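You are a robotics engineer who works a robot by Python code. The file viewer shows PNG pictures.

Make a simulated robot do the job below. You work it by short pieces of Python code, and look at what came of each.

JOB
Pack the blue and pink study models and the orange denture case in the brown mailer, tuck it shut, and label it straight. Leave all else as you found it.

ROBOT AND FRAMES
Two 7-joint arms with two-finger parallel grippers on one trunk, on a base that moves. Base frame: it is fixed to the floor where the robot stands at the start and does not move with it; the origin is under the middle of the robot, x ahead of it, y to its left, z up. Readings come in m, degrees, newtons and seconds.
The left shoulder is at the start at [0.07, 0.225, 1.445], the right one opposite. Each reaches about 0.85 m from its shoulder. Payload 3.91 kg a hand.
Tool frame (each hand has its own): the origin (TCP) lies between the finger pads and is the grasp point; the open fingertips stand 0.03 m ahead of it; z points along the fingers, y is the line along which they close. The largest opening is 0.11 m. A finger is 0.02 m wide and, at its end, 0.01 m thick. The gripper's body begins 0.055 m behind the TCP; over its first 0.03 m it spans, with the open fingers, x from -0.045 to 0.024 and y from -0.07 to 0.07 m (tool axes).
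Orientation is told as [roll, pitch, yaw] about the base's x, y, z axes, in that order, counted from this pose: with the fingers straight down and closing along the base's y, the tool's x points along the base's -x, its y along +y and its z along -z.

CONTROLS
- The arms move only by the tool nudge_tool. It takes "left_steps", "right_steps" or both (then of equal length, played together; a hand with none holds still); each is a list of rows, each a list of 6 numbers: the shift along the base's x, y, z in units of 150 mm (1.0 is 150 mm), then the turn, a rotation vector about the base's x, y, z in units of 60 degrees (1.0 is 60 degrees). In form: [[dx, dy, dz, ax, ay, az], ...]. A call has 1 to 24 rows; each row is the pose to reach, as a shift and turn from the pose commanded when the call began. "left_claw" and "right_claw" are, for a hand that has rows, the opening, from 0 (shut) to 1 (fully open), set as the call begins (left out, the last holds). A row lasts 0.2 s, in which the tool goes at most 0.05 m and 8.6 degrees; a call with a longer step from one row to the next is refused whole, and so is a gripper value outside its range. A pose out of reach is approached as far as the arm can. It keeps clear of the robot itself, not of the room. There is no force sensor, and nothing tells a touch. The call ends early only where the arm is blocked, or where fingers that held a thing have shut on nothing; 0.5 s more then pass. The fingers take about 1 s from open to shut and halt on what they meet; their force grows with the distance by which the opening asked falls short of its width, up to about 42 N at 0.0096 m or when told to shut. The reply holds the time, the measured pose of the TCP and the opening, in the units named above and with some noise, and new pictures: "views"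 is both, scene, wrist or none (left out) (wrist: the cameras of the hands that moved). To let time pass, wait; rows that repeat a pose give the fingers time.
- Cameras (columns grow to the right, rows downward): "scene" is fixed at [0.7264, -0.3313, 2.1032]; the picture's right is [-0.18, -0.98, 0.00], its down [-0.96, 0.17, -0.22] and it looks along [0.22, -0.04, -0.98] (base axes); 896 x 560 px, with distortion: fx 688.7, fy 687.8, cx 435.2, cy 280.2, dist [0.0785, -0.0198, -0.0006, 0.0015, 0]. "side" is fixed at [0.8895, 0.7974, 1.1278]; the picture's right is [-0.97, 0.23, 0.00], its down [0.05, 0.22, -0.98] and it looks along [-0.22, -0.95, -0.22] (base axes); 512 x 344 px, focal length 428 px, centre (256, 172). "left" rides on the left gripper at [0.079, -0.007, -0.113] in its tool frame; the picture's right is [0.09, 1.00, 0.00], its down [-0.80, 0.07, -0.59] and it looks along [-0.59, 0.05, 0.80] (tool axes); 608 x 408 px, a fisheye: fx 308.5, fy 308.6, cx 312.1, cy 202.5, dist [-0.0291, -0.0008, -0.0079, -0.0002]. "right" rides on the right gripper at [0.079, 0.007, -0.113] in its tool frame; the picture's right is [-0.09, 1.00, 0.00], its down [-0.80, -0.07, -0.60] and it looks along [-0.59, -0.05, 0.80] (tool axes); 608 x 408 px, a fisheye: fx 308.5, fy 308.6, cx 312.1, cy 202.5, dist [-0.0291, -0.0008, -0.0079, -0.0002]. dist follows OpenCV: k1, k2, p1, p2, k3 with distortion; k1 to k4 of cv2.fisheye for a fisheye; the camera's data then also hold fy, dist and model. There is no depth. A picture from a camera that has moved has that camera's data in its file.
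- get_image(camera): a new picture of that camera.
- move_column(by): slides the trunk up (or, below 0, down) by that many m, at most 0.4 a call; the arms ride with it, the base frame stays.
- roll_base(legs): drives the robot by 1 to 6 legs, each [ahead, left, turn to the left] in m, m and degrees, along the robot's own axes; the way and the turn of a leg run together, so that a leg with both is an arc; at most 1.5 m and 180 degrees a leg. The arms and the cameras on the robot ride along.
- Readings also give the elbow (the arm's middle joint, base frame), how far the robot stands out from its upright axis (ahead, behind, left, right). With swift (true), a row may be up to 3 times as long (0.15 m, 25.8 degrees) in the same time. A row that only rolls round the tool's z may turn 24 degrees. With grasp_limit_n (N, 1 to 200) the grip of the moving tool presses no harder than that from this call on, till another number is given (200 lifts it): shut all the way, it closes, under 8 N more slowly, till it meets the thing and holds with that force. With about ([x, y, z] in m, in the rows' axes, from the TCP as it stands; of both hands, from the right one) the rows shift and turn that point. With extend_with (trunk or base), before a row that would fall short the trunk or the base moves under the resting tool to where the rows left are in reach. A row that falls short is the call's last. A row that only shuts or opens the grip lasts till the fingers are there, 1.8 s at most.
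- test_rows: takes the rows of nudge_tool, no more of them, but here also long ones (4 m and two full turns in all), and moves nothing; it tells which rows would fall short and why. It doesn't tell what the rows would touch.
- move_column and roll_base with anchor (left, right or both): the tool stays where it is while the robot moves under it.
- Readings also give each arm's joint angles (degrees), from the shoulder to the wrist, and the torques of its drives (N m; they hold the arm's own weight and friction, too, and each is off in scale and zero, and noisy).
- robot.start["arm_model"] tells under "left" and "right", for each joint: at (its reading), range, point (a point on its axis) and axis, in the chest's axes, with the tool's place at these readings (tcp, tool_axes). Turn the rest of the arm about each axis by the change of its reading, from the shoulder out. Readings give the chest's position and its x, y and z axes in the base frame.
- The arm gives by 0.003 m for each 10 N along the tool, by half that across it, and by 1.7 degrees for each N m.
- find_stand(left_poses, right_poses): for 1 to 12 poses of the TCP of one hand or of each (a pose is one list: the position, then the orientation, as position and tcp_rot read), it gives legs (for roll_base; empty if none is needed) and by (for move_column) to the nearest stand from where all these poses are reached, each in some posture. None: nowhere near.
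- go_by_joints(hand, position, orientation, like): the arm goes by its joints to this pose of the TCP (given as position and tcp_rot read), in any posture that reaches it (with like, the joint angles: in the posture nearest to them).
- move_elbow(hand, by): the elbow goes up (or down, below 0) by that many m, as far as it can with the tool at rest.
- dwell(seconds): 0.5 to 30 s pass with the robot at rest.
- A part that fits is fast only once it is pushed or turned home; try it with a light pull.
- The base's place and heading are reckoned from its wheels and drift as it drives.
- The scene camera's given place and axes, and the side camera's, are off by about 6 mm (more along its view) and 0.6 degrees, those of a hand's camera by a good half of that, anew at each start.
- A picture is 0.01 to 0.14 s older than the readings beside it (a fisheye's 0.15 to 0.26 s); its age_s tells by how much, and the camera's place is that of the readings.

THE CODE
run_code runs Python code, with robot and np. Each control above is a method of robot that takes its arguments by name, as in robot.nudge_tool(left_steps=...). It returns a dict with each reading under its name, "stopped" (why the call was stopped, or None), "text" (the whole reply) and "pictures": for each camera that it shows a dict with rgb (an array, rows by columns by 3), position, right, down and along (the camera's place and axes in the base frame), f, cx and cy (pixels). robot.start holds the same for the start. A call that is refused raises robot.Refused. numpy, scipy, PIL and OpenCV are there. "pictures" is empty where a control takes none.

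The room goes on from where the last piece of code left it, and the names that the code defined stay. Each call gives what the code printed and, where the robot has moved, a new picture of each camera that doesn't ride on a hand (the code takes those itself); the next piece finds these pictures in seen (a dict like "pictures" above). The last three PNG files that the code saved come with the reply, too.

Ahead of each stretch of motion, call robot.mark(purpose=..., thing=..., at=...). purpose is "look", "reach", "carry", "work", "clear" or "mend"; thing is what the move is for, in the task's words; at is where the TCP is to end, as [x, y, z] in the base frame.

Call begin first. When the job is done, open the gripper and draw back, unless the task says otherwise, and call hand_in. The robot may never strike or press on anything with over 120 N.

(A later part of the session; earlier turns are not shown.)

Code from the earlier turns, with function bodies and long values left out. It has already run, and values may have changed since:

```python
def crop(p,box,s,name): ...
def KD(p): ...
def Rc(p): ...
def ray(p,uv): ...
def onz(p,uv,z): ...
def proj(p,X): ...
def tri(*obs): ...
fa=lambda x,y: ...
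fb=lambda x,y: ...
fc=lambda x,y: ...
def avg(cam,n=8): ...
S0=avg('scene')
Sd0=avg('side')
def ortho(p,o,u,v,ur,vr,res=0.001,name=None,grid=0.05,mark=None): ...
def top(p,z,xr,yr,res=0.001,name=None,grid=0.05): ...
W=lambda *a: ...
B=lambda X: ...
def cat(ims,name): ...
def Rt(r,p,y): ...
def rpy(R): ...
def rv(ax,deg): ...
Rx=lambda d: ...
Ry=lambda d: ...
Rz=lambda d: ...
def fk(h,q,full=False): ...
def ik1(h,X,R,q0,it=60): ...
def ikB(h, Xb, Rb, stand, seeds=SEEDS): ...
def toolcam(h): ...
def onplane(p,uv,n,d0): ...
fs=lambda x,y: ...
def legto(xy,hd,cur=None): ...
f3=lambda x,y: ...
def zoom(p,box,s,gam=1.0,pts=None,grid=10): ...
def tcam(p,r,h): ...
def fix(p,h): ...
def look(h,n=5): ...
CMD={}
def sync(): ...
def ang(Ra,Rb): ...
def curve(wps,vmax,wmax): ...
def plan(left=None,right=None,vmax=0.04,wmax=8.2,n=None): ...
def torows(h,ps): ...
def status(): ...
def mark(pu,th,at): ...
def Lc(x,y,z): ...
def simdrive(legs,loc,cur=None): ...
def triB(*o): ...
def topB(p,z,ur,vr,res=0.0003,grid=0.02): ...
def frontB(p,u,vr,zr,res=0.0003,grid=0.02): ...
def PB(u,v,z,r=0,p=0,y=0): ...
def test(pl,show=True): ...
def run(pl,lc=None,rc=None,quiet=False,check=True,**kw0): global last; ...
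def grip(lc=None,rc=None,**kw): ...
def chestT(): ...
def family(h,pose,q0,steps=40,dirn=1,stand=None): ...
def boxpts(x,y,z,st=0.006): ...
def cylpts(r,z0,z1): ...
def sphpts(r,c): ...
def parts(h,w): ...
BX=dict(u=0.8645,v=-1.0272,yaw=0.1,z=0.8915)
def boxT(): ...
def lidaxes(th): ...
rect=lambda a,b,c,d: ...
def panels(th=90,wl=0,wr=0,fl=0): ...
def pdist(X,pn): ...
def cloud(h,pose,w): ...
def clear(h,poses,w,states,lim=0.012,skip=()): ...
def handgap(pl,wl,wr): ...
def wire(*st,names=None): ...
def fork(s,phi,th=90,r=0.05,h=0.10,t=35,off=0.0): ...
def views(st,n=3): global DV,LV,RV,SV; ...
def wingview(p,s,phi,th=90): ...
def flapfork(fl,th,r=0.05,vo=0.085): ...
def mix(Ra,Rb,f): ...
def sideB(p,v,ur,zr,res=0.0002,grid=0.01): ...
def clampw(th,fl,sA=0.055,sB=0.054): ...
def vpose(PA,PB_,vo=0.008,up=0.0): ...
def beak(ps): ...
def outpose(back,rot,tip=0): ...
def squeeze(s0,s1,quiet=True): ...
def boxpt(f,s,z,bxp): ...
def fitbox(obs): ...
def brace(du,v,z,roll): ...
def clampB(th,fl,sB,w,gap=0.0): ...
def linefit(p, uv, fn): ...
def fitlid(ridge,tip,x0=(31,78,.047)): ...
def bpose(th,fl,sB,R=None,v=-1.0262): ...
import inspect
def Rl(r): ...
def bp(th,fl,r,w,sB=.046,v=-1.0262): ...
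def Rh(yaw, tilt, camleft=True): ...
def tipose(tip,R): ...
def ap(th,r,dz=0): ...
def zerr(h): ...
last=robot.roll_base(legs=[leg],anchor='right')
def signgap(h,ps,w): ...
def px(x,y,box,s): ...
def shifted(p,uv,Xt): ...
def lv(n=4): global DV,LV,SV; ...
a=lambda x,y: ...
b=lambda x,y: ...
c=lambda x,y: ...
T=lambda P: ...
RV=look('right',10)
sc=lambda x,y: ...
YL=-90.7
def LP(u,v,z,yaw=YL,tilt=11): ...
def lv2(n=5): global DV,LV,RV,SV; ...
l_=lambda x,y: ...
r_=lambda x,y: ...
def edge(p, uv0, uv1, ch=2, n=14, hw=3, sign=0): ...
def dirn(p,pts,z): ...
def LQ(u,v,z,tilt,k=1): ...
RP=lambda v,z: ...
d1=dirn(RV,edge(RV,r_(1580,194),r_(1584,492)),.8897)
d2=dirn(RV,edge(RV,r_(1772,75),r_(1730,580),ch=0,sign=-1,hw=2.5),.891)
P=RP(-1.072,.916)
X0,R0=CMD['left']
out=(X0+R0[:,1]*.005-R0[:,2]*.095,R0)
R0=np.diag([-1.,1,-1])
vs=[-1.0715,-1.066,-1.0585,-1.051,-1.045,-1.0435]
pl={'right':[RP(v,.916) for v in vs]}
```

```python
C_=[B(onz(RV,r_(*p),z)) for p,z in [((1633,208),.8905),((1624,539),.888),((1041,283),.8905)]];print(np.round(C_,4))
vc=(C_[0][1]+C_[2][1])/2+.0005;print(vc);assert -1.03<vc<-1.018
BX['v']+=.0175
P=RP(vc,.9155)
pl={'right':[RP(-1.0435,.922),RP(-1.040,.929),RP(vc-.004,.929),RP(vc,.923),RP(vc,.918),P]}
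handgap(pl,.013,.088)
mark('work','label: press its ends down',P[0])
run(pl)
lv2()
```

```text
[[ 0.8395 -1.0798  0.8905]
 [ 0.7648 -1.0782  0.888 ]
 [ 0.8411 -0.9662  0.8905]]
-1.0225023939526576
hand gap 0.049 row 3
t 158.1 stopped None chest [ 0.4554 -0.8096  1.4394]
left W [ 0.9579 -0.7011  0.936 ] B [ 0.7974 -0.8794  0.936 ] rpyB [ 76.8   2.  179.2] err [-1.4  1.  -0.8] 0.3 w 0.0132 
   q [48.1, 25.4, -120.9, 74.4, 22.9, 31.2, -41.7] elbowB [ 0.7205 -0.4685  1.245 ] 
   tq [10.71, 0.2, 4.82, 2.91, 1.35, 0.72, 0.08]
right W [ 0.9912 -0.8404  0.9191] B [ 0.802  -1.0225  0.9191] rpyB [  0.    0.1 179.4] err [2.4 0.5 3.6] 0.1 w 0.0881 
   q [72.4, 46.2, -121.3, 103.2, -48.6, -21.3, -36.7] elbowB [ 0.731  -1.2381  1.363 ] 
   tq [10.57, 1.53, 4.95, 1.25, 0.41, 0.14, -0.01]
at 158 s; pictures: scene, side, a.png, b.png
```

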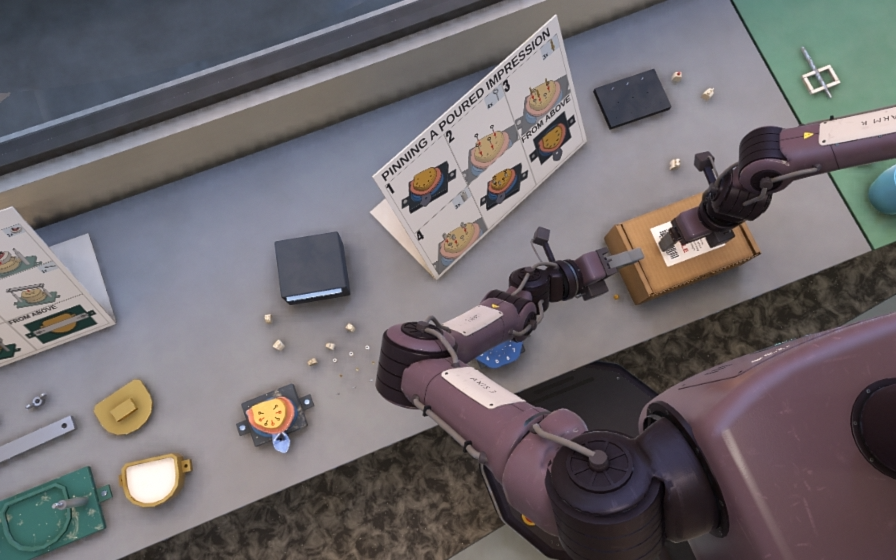

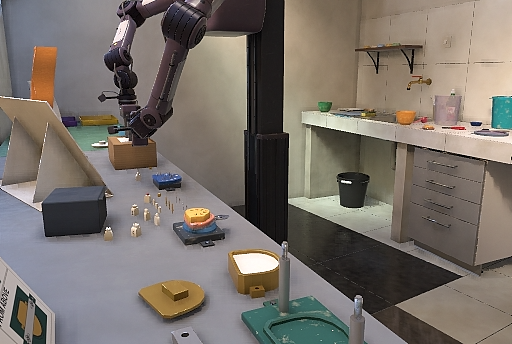

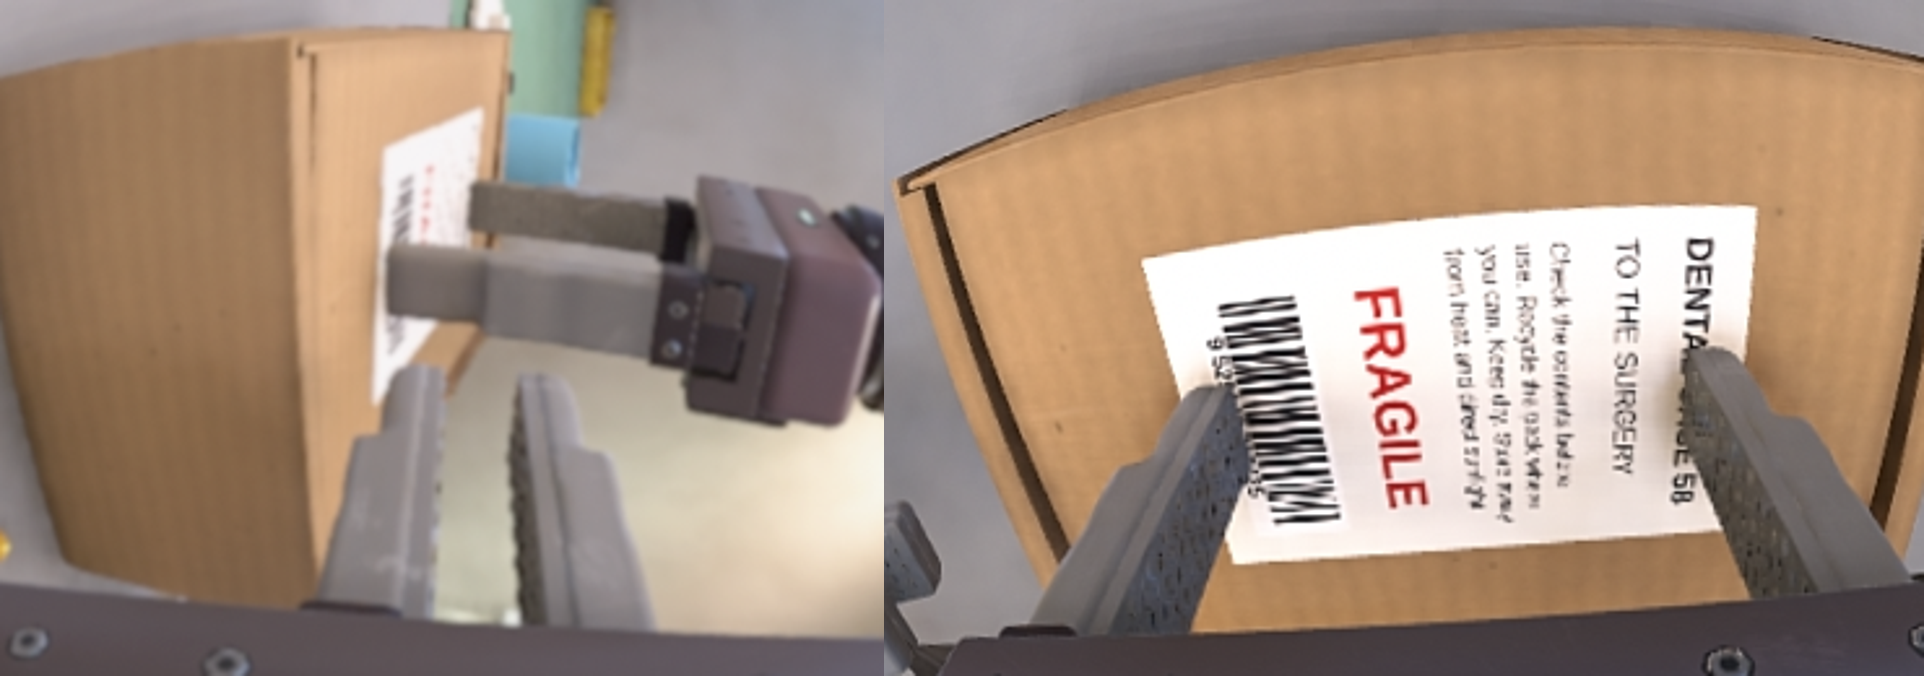

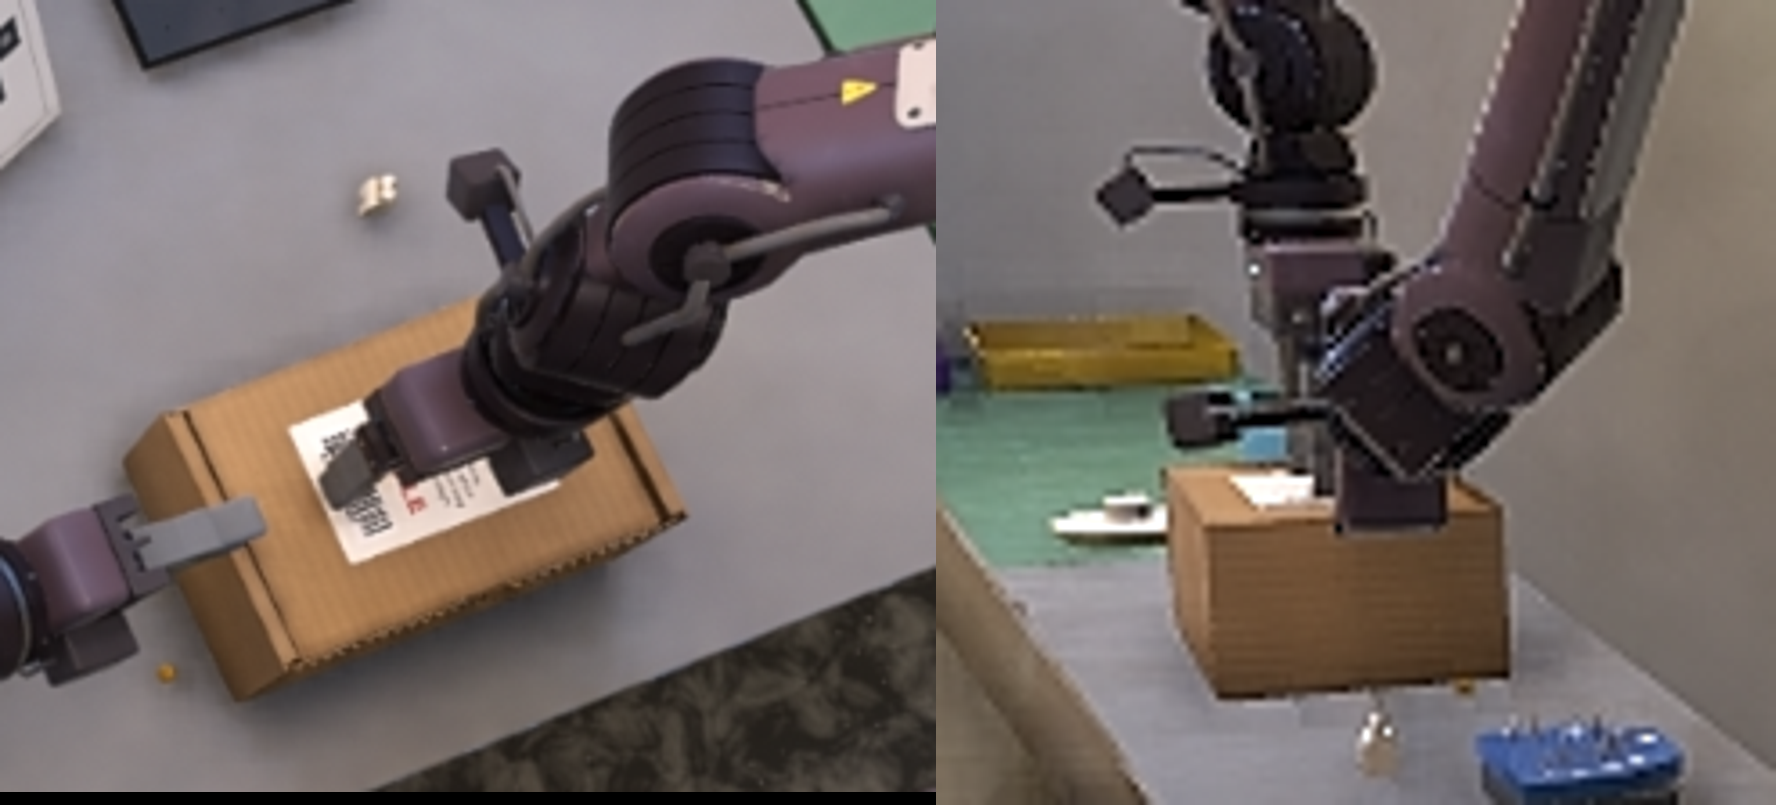

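```python
Lend=(W(.765,-.745,1.035),Rh(YL+11.6,24));Rend=PB(.79,-1.15,1.07,-15,0,179.3)
pl=plan(left=[Lend],right=[RP(vc-.008,.96),Rend])
handgap(pl,.11,.11);signgap('left',pl['left'],.11);clear('left',pl['left'],.11,(-1.8,90,90,90),lim=.03)
mark('clear','brown mailer',Rend[0])
run(pl,lc=.11,rc=.11)
LV=look('left',6);RV=look('right',8);SV=avg('scene',10);DV=avg('side',10)
cat([zoom(LV,(130,0,470,260),2.6,grid=0,gam=.9),zoom(RV,(90,0,490,260),2.6,grid=0)],'a.png')
cat([zoom(SV,(570,110,830,330),3.6,grid=0),zoom(DV,(75,70,195,185),7,grid=0)],'b.png')
cat([zoom(S0,(0,0,896,560),1.08,grid=0),zoom(SV,(0,0,896,560),1.08,grid=0)],'c.png')
```

```text
hand gap 0.041 row 0
sign gap 0.137
left near: {('f-', 'sl'): (0.0292, 0)}
t 160.0 stopped None chest [ 0.4551 -0.8087  1.4405]
left W [ 0.9001 -0.5766  1.0335] B [ 0.7658 -0.7458  1.0335] rpyB [ 66.1  -0.3 179.3] err [ 0.9 -0.6 -1.5] 0.3 w 0.1098 
   q [64.4, 60.3, -121.6, 111.0, -0.3, 24.7, -51.5] elbowB [ 0.6603 -0.3308  1.3593] 
   tq [9.32, 4.0, 4.78, 3.75, 1.02, 0.81, 0.0]
right W [ 1.0063 -0.9664  1.069 ] B [ 0.7914 -1.149   1.069 ] rpyB [-15.2   0.3 179.5] err [ 1.2  1.3 -1. ] 0.4 w 0.1099 
   q [90.8, 89.1, -114.5, 117.3, -61.6, 2.7, -63.5] elbowB [ 0.5461 -1.3331  1.4336] 
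   tq [7.07, -0.26, 7.31, 0.77, 0.37, 0.15, 0.07]
at 160 s; pictures: scene, side, a.png, b.png, c.png
```

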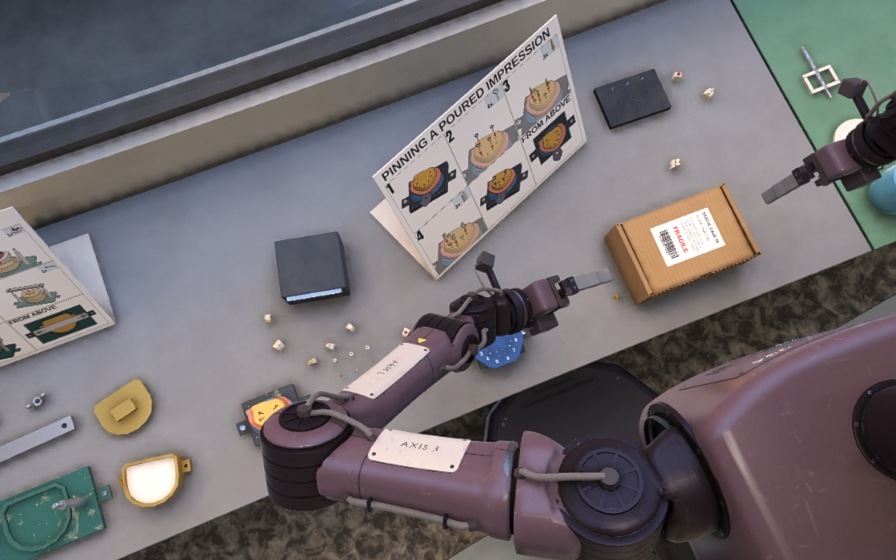

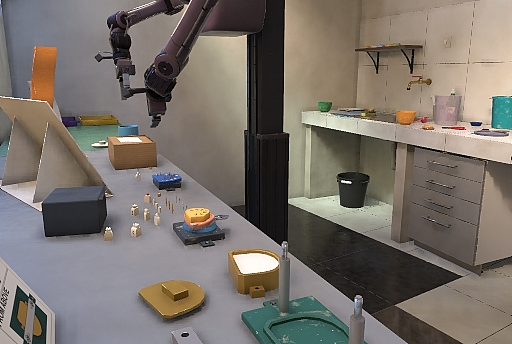

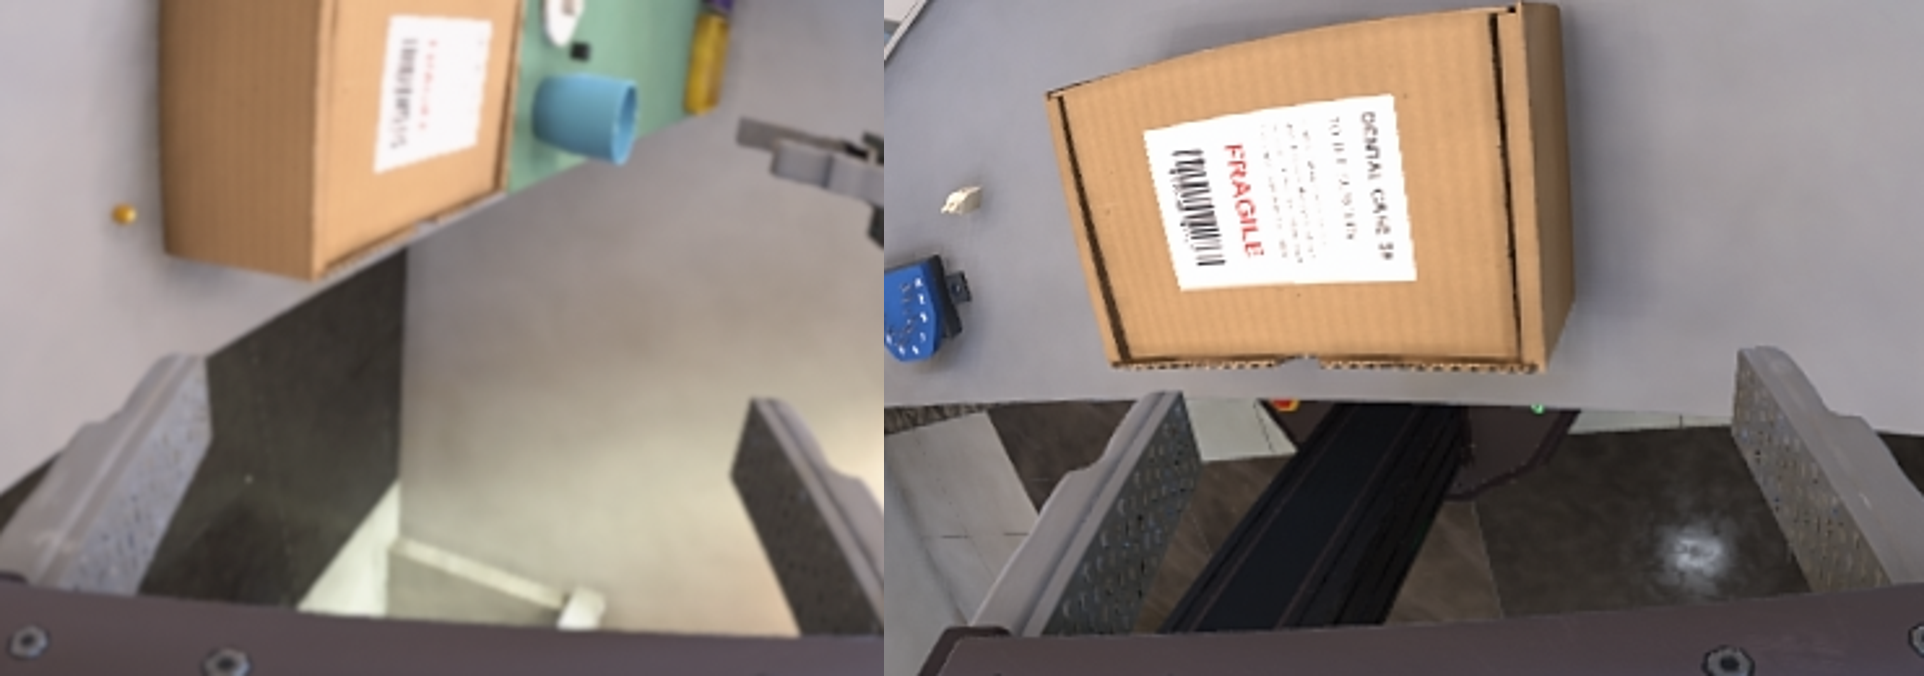

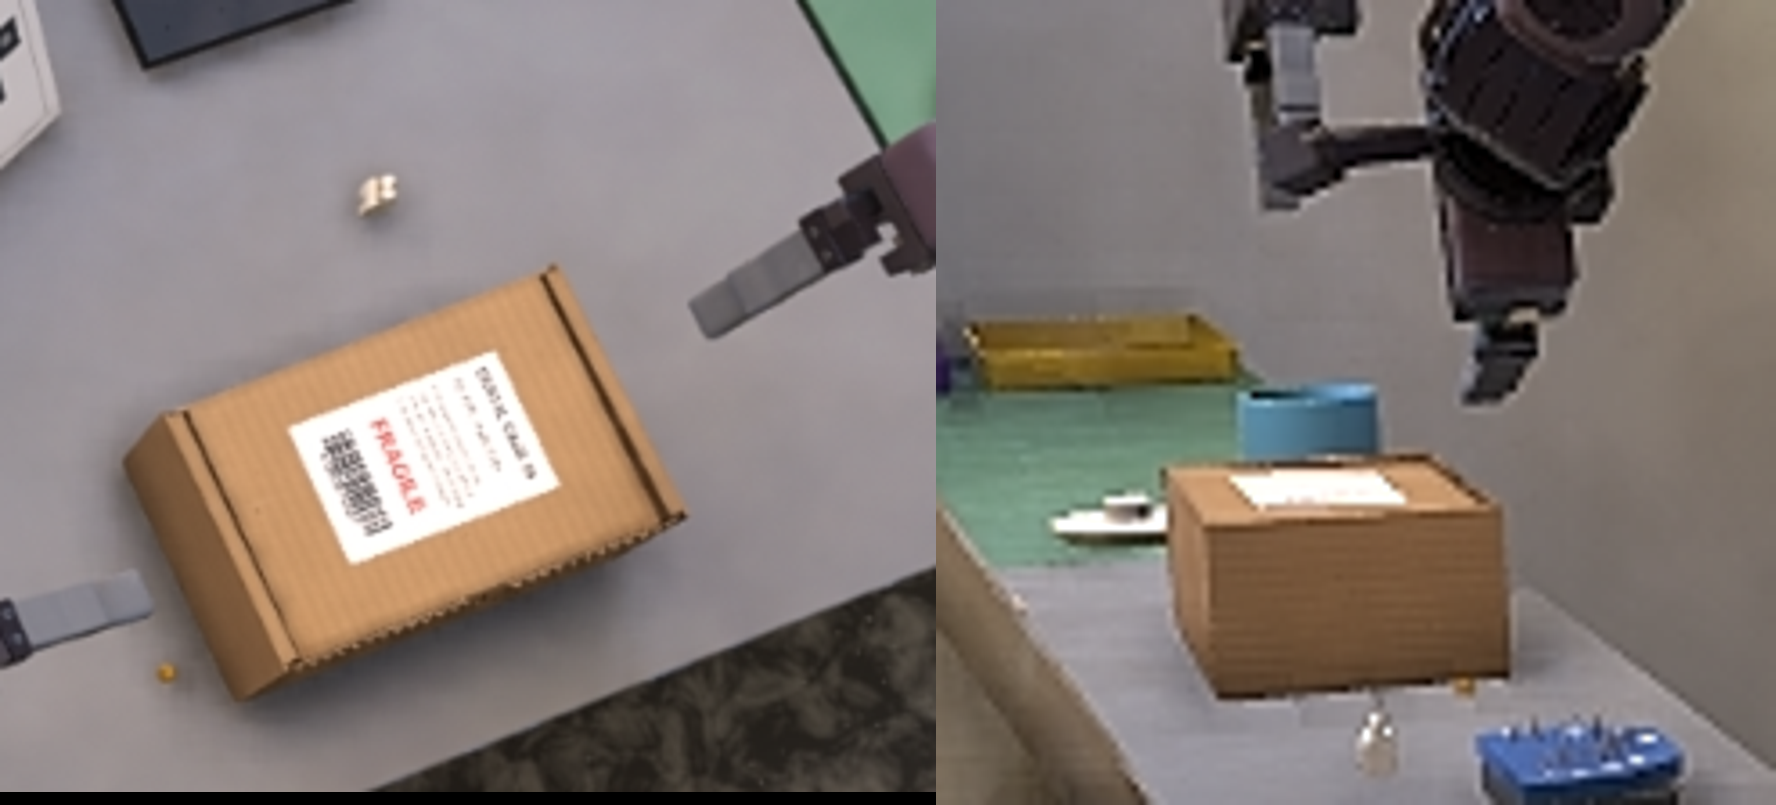

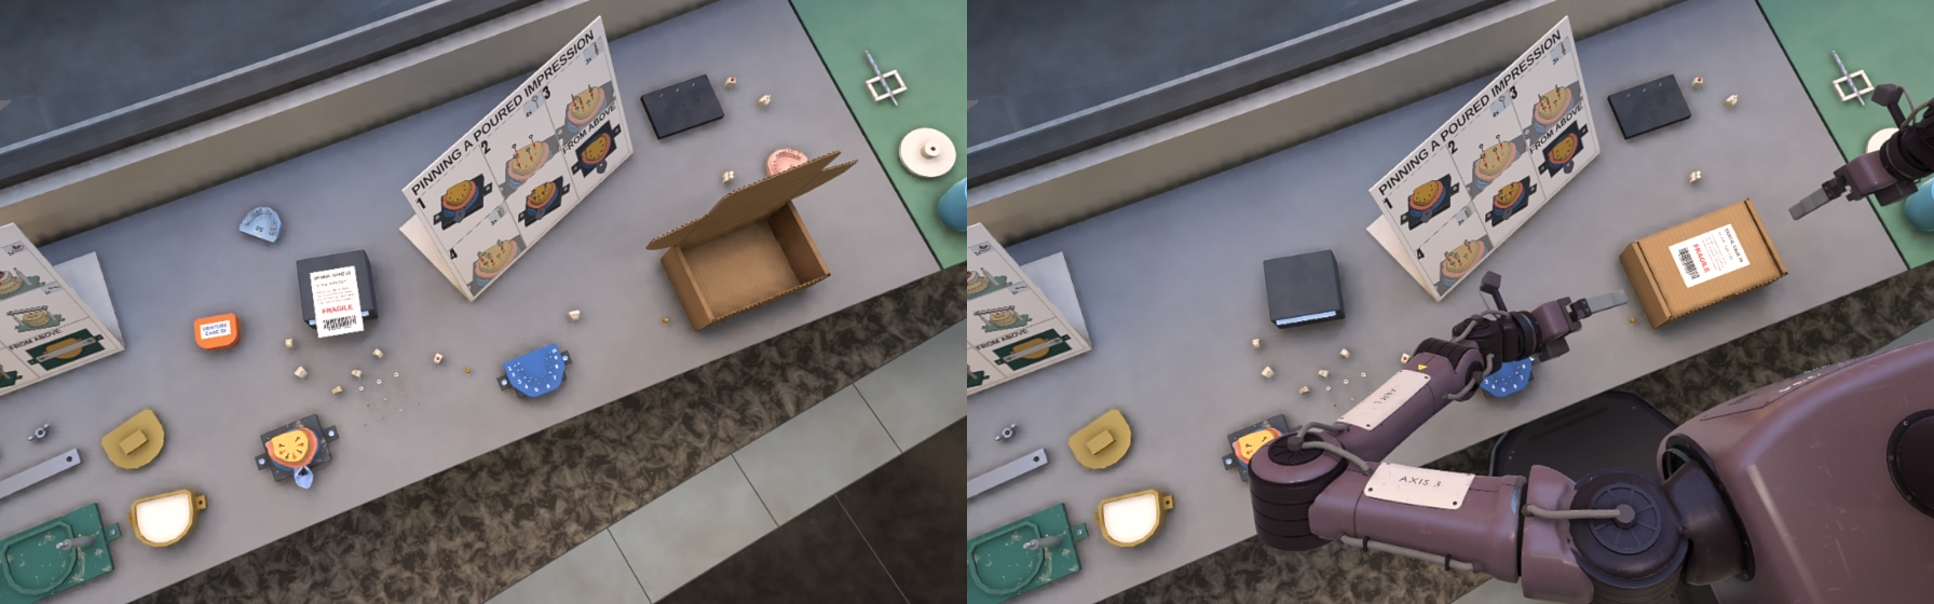

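```python
last=robot.dwell(seconds=2)
RV=look('right',8);SV=avg('scene',10);DV=avg('side',10)
print('label long edges',dirn(SV,edge(SV,sc(289,427),sc(496,350),hw=2),.8905),dirn(SV,edge(SV,sc(352,565),sc(560,485),hw=2),.888))
print('box back edge',dirn(SV,edge(SV,sc(190,407),sc(540,275),hw=2),.891))
print('label end',dirn(RV,edge(RV,r_(1393,95),r_(1417,280),hw=2),.889),'lid side',dirn(RV,edge(RV,r_(1490,16),r_(1514,355),ch=0,sign=1,hw=2.5),.889))
df=lambda p,q:np.clip(np.abs((p['rgb'] if isinstance(p,dict) else p).astype(float)-q['rgb'])*3,0,255).astype(np.uint8)
cat([zoom(df(S0,SV),(0,0,896,560),1.2,grid=0),zoom(df(Sd0,DV),(0,80,300,344),2.6,grid=0)],'a.png')
cat([zoom(RV,(130,0,380,165),4,grid=0),zoom(DV,(85,115,245,250),5,grid=0)],'b.png')
```

```text
label long edges (np.float64(-1.01), array([ 0.8445, -1.0287]), 0.0002) (np.float64(-0.94), array([ 0.7683, -1.027 ]), 0.0002)
box back edge (np.float64(-1.08), array([ 0.8745, -1.0271]), 0.0009)
label end (np.float64(-0.06), array([ 0.8038, -1.0812]), 0.0002) lid side (np.float64(-0.17), array([ 0.8025, -1.1198]), 0.0005)
at 162 s; pictures: scene, side, a.png, b.png
```

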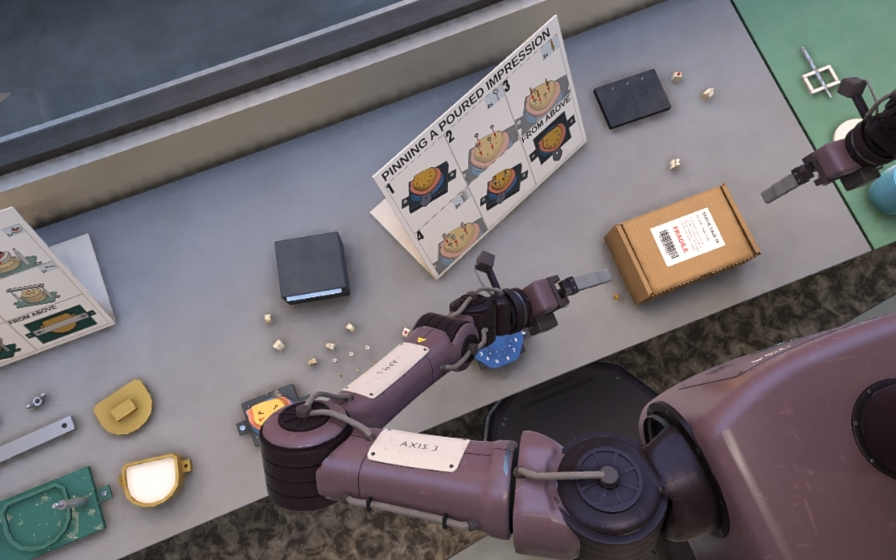

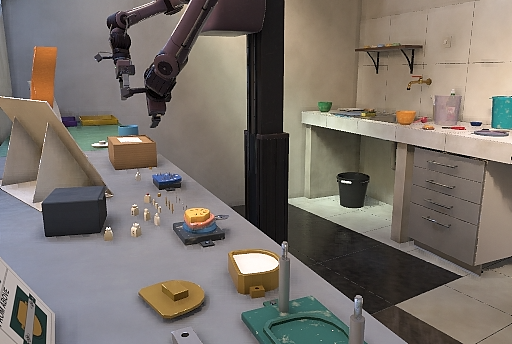

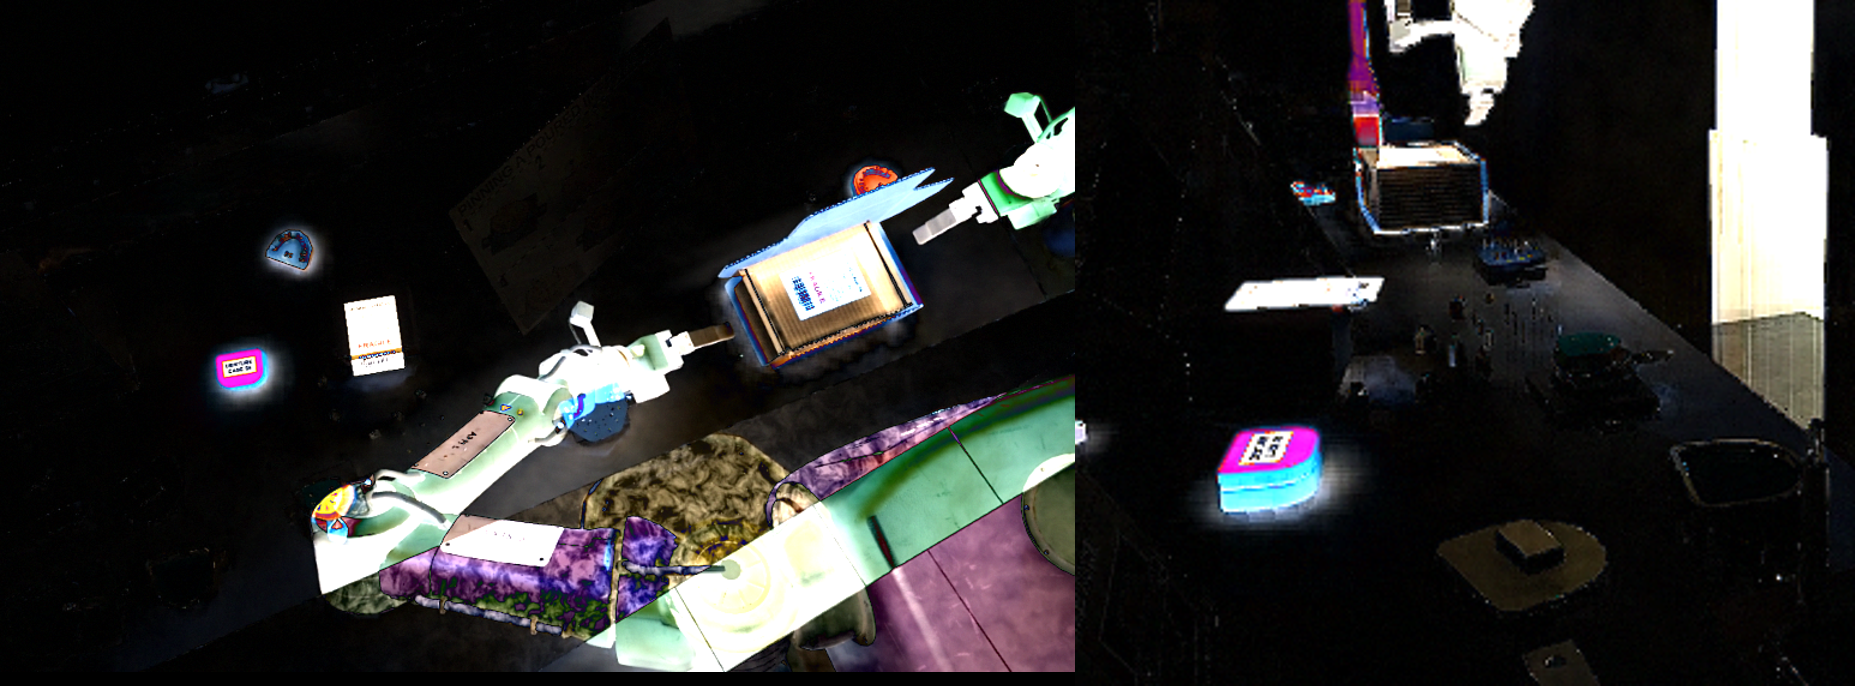

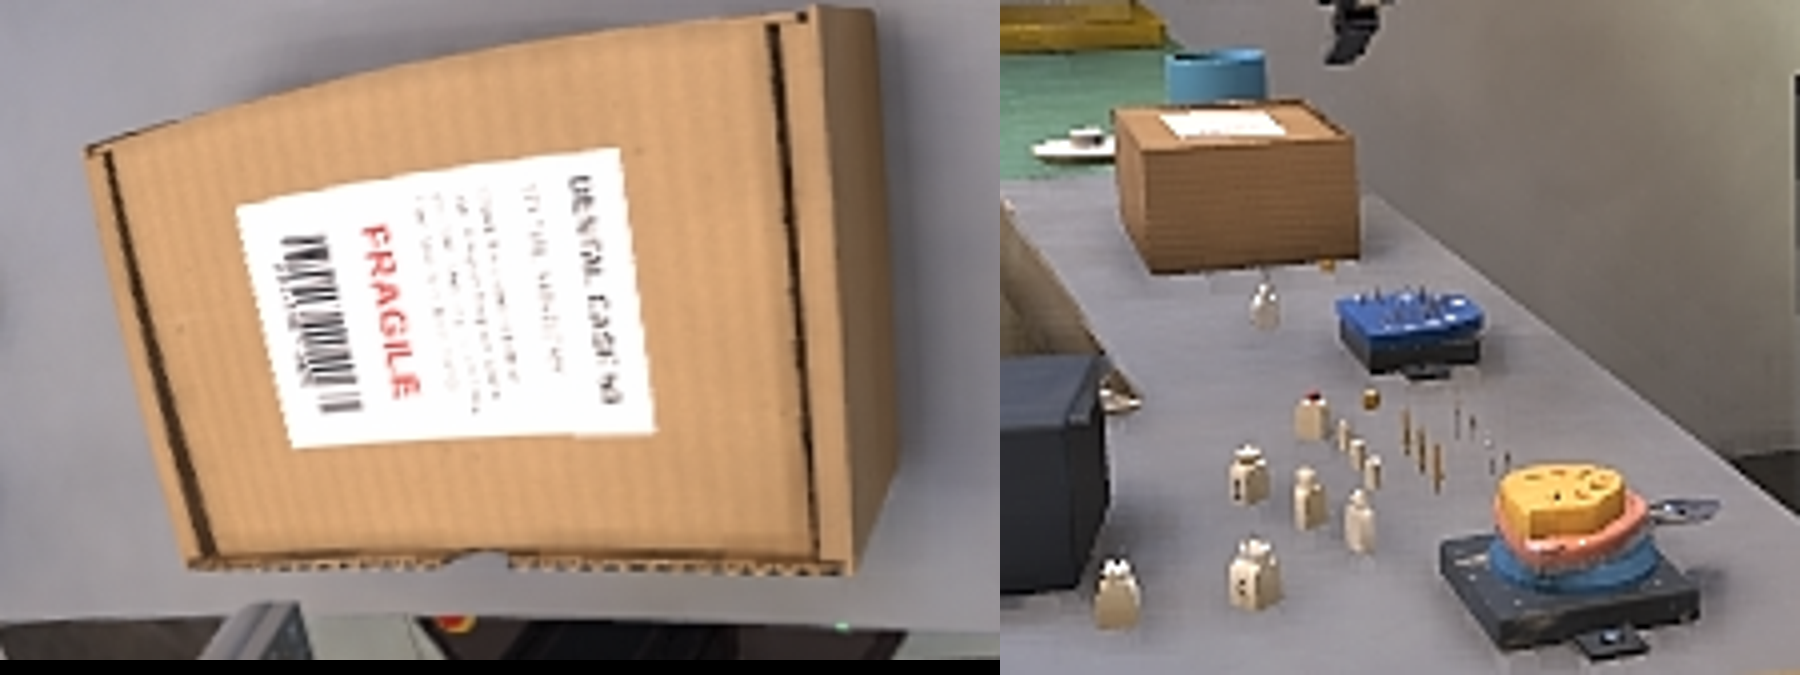

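Request:
hand_in()

```text
Handed in.
```

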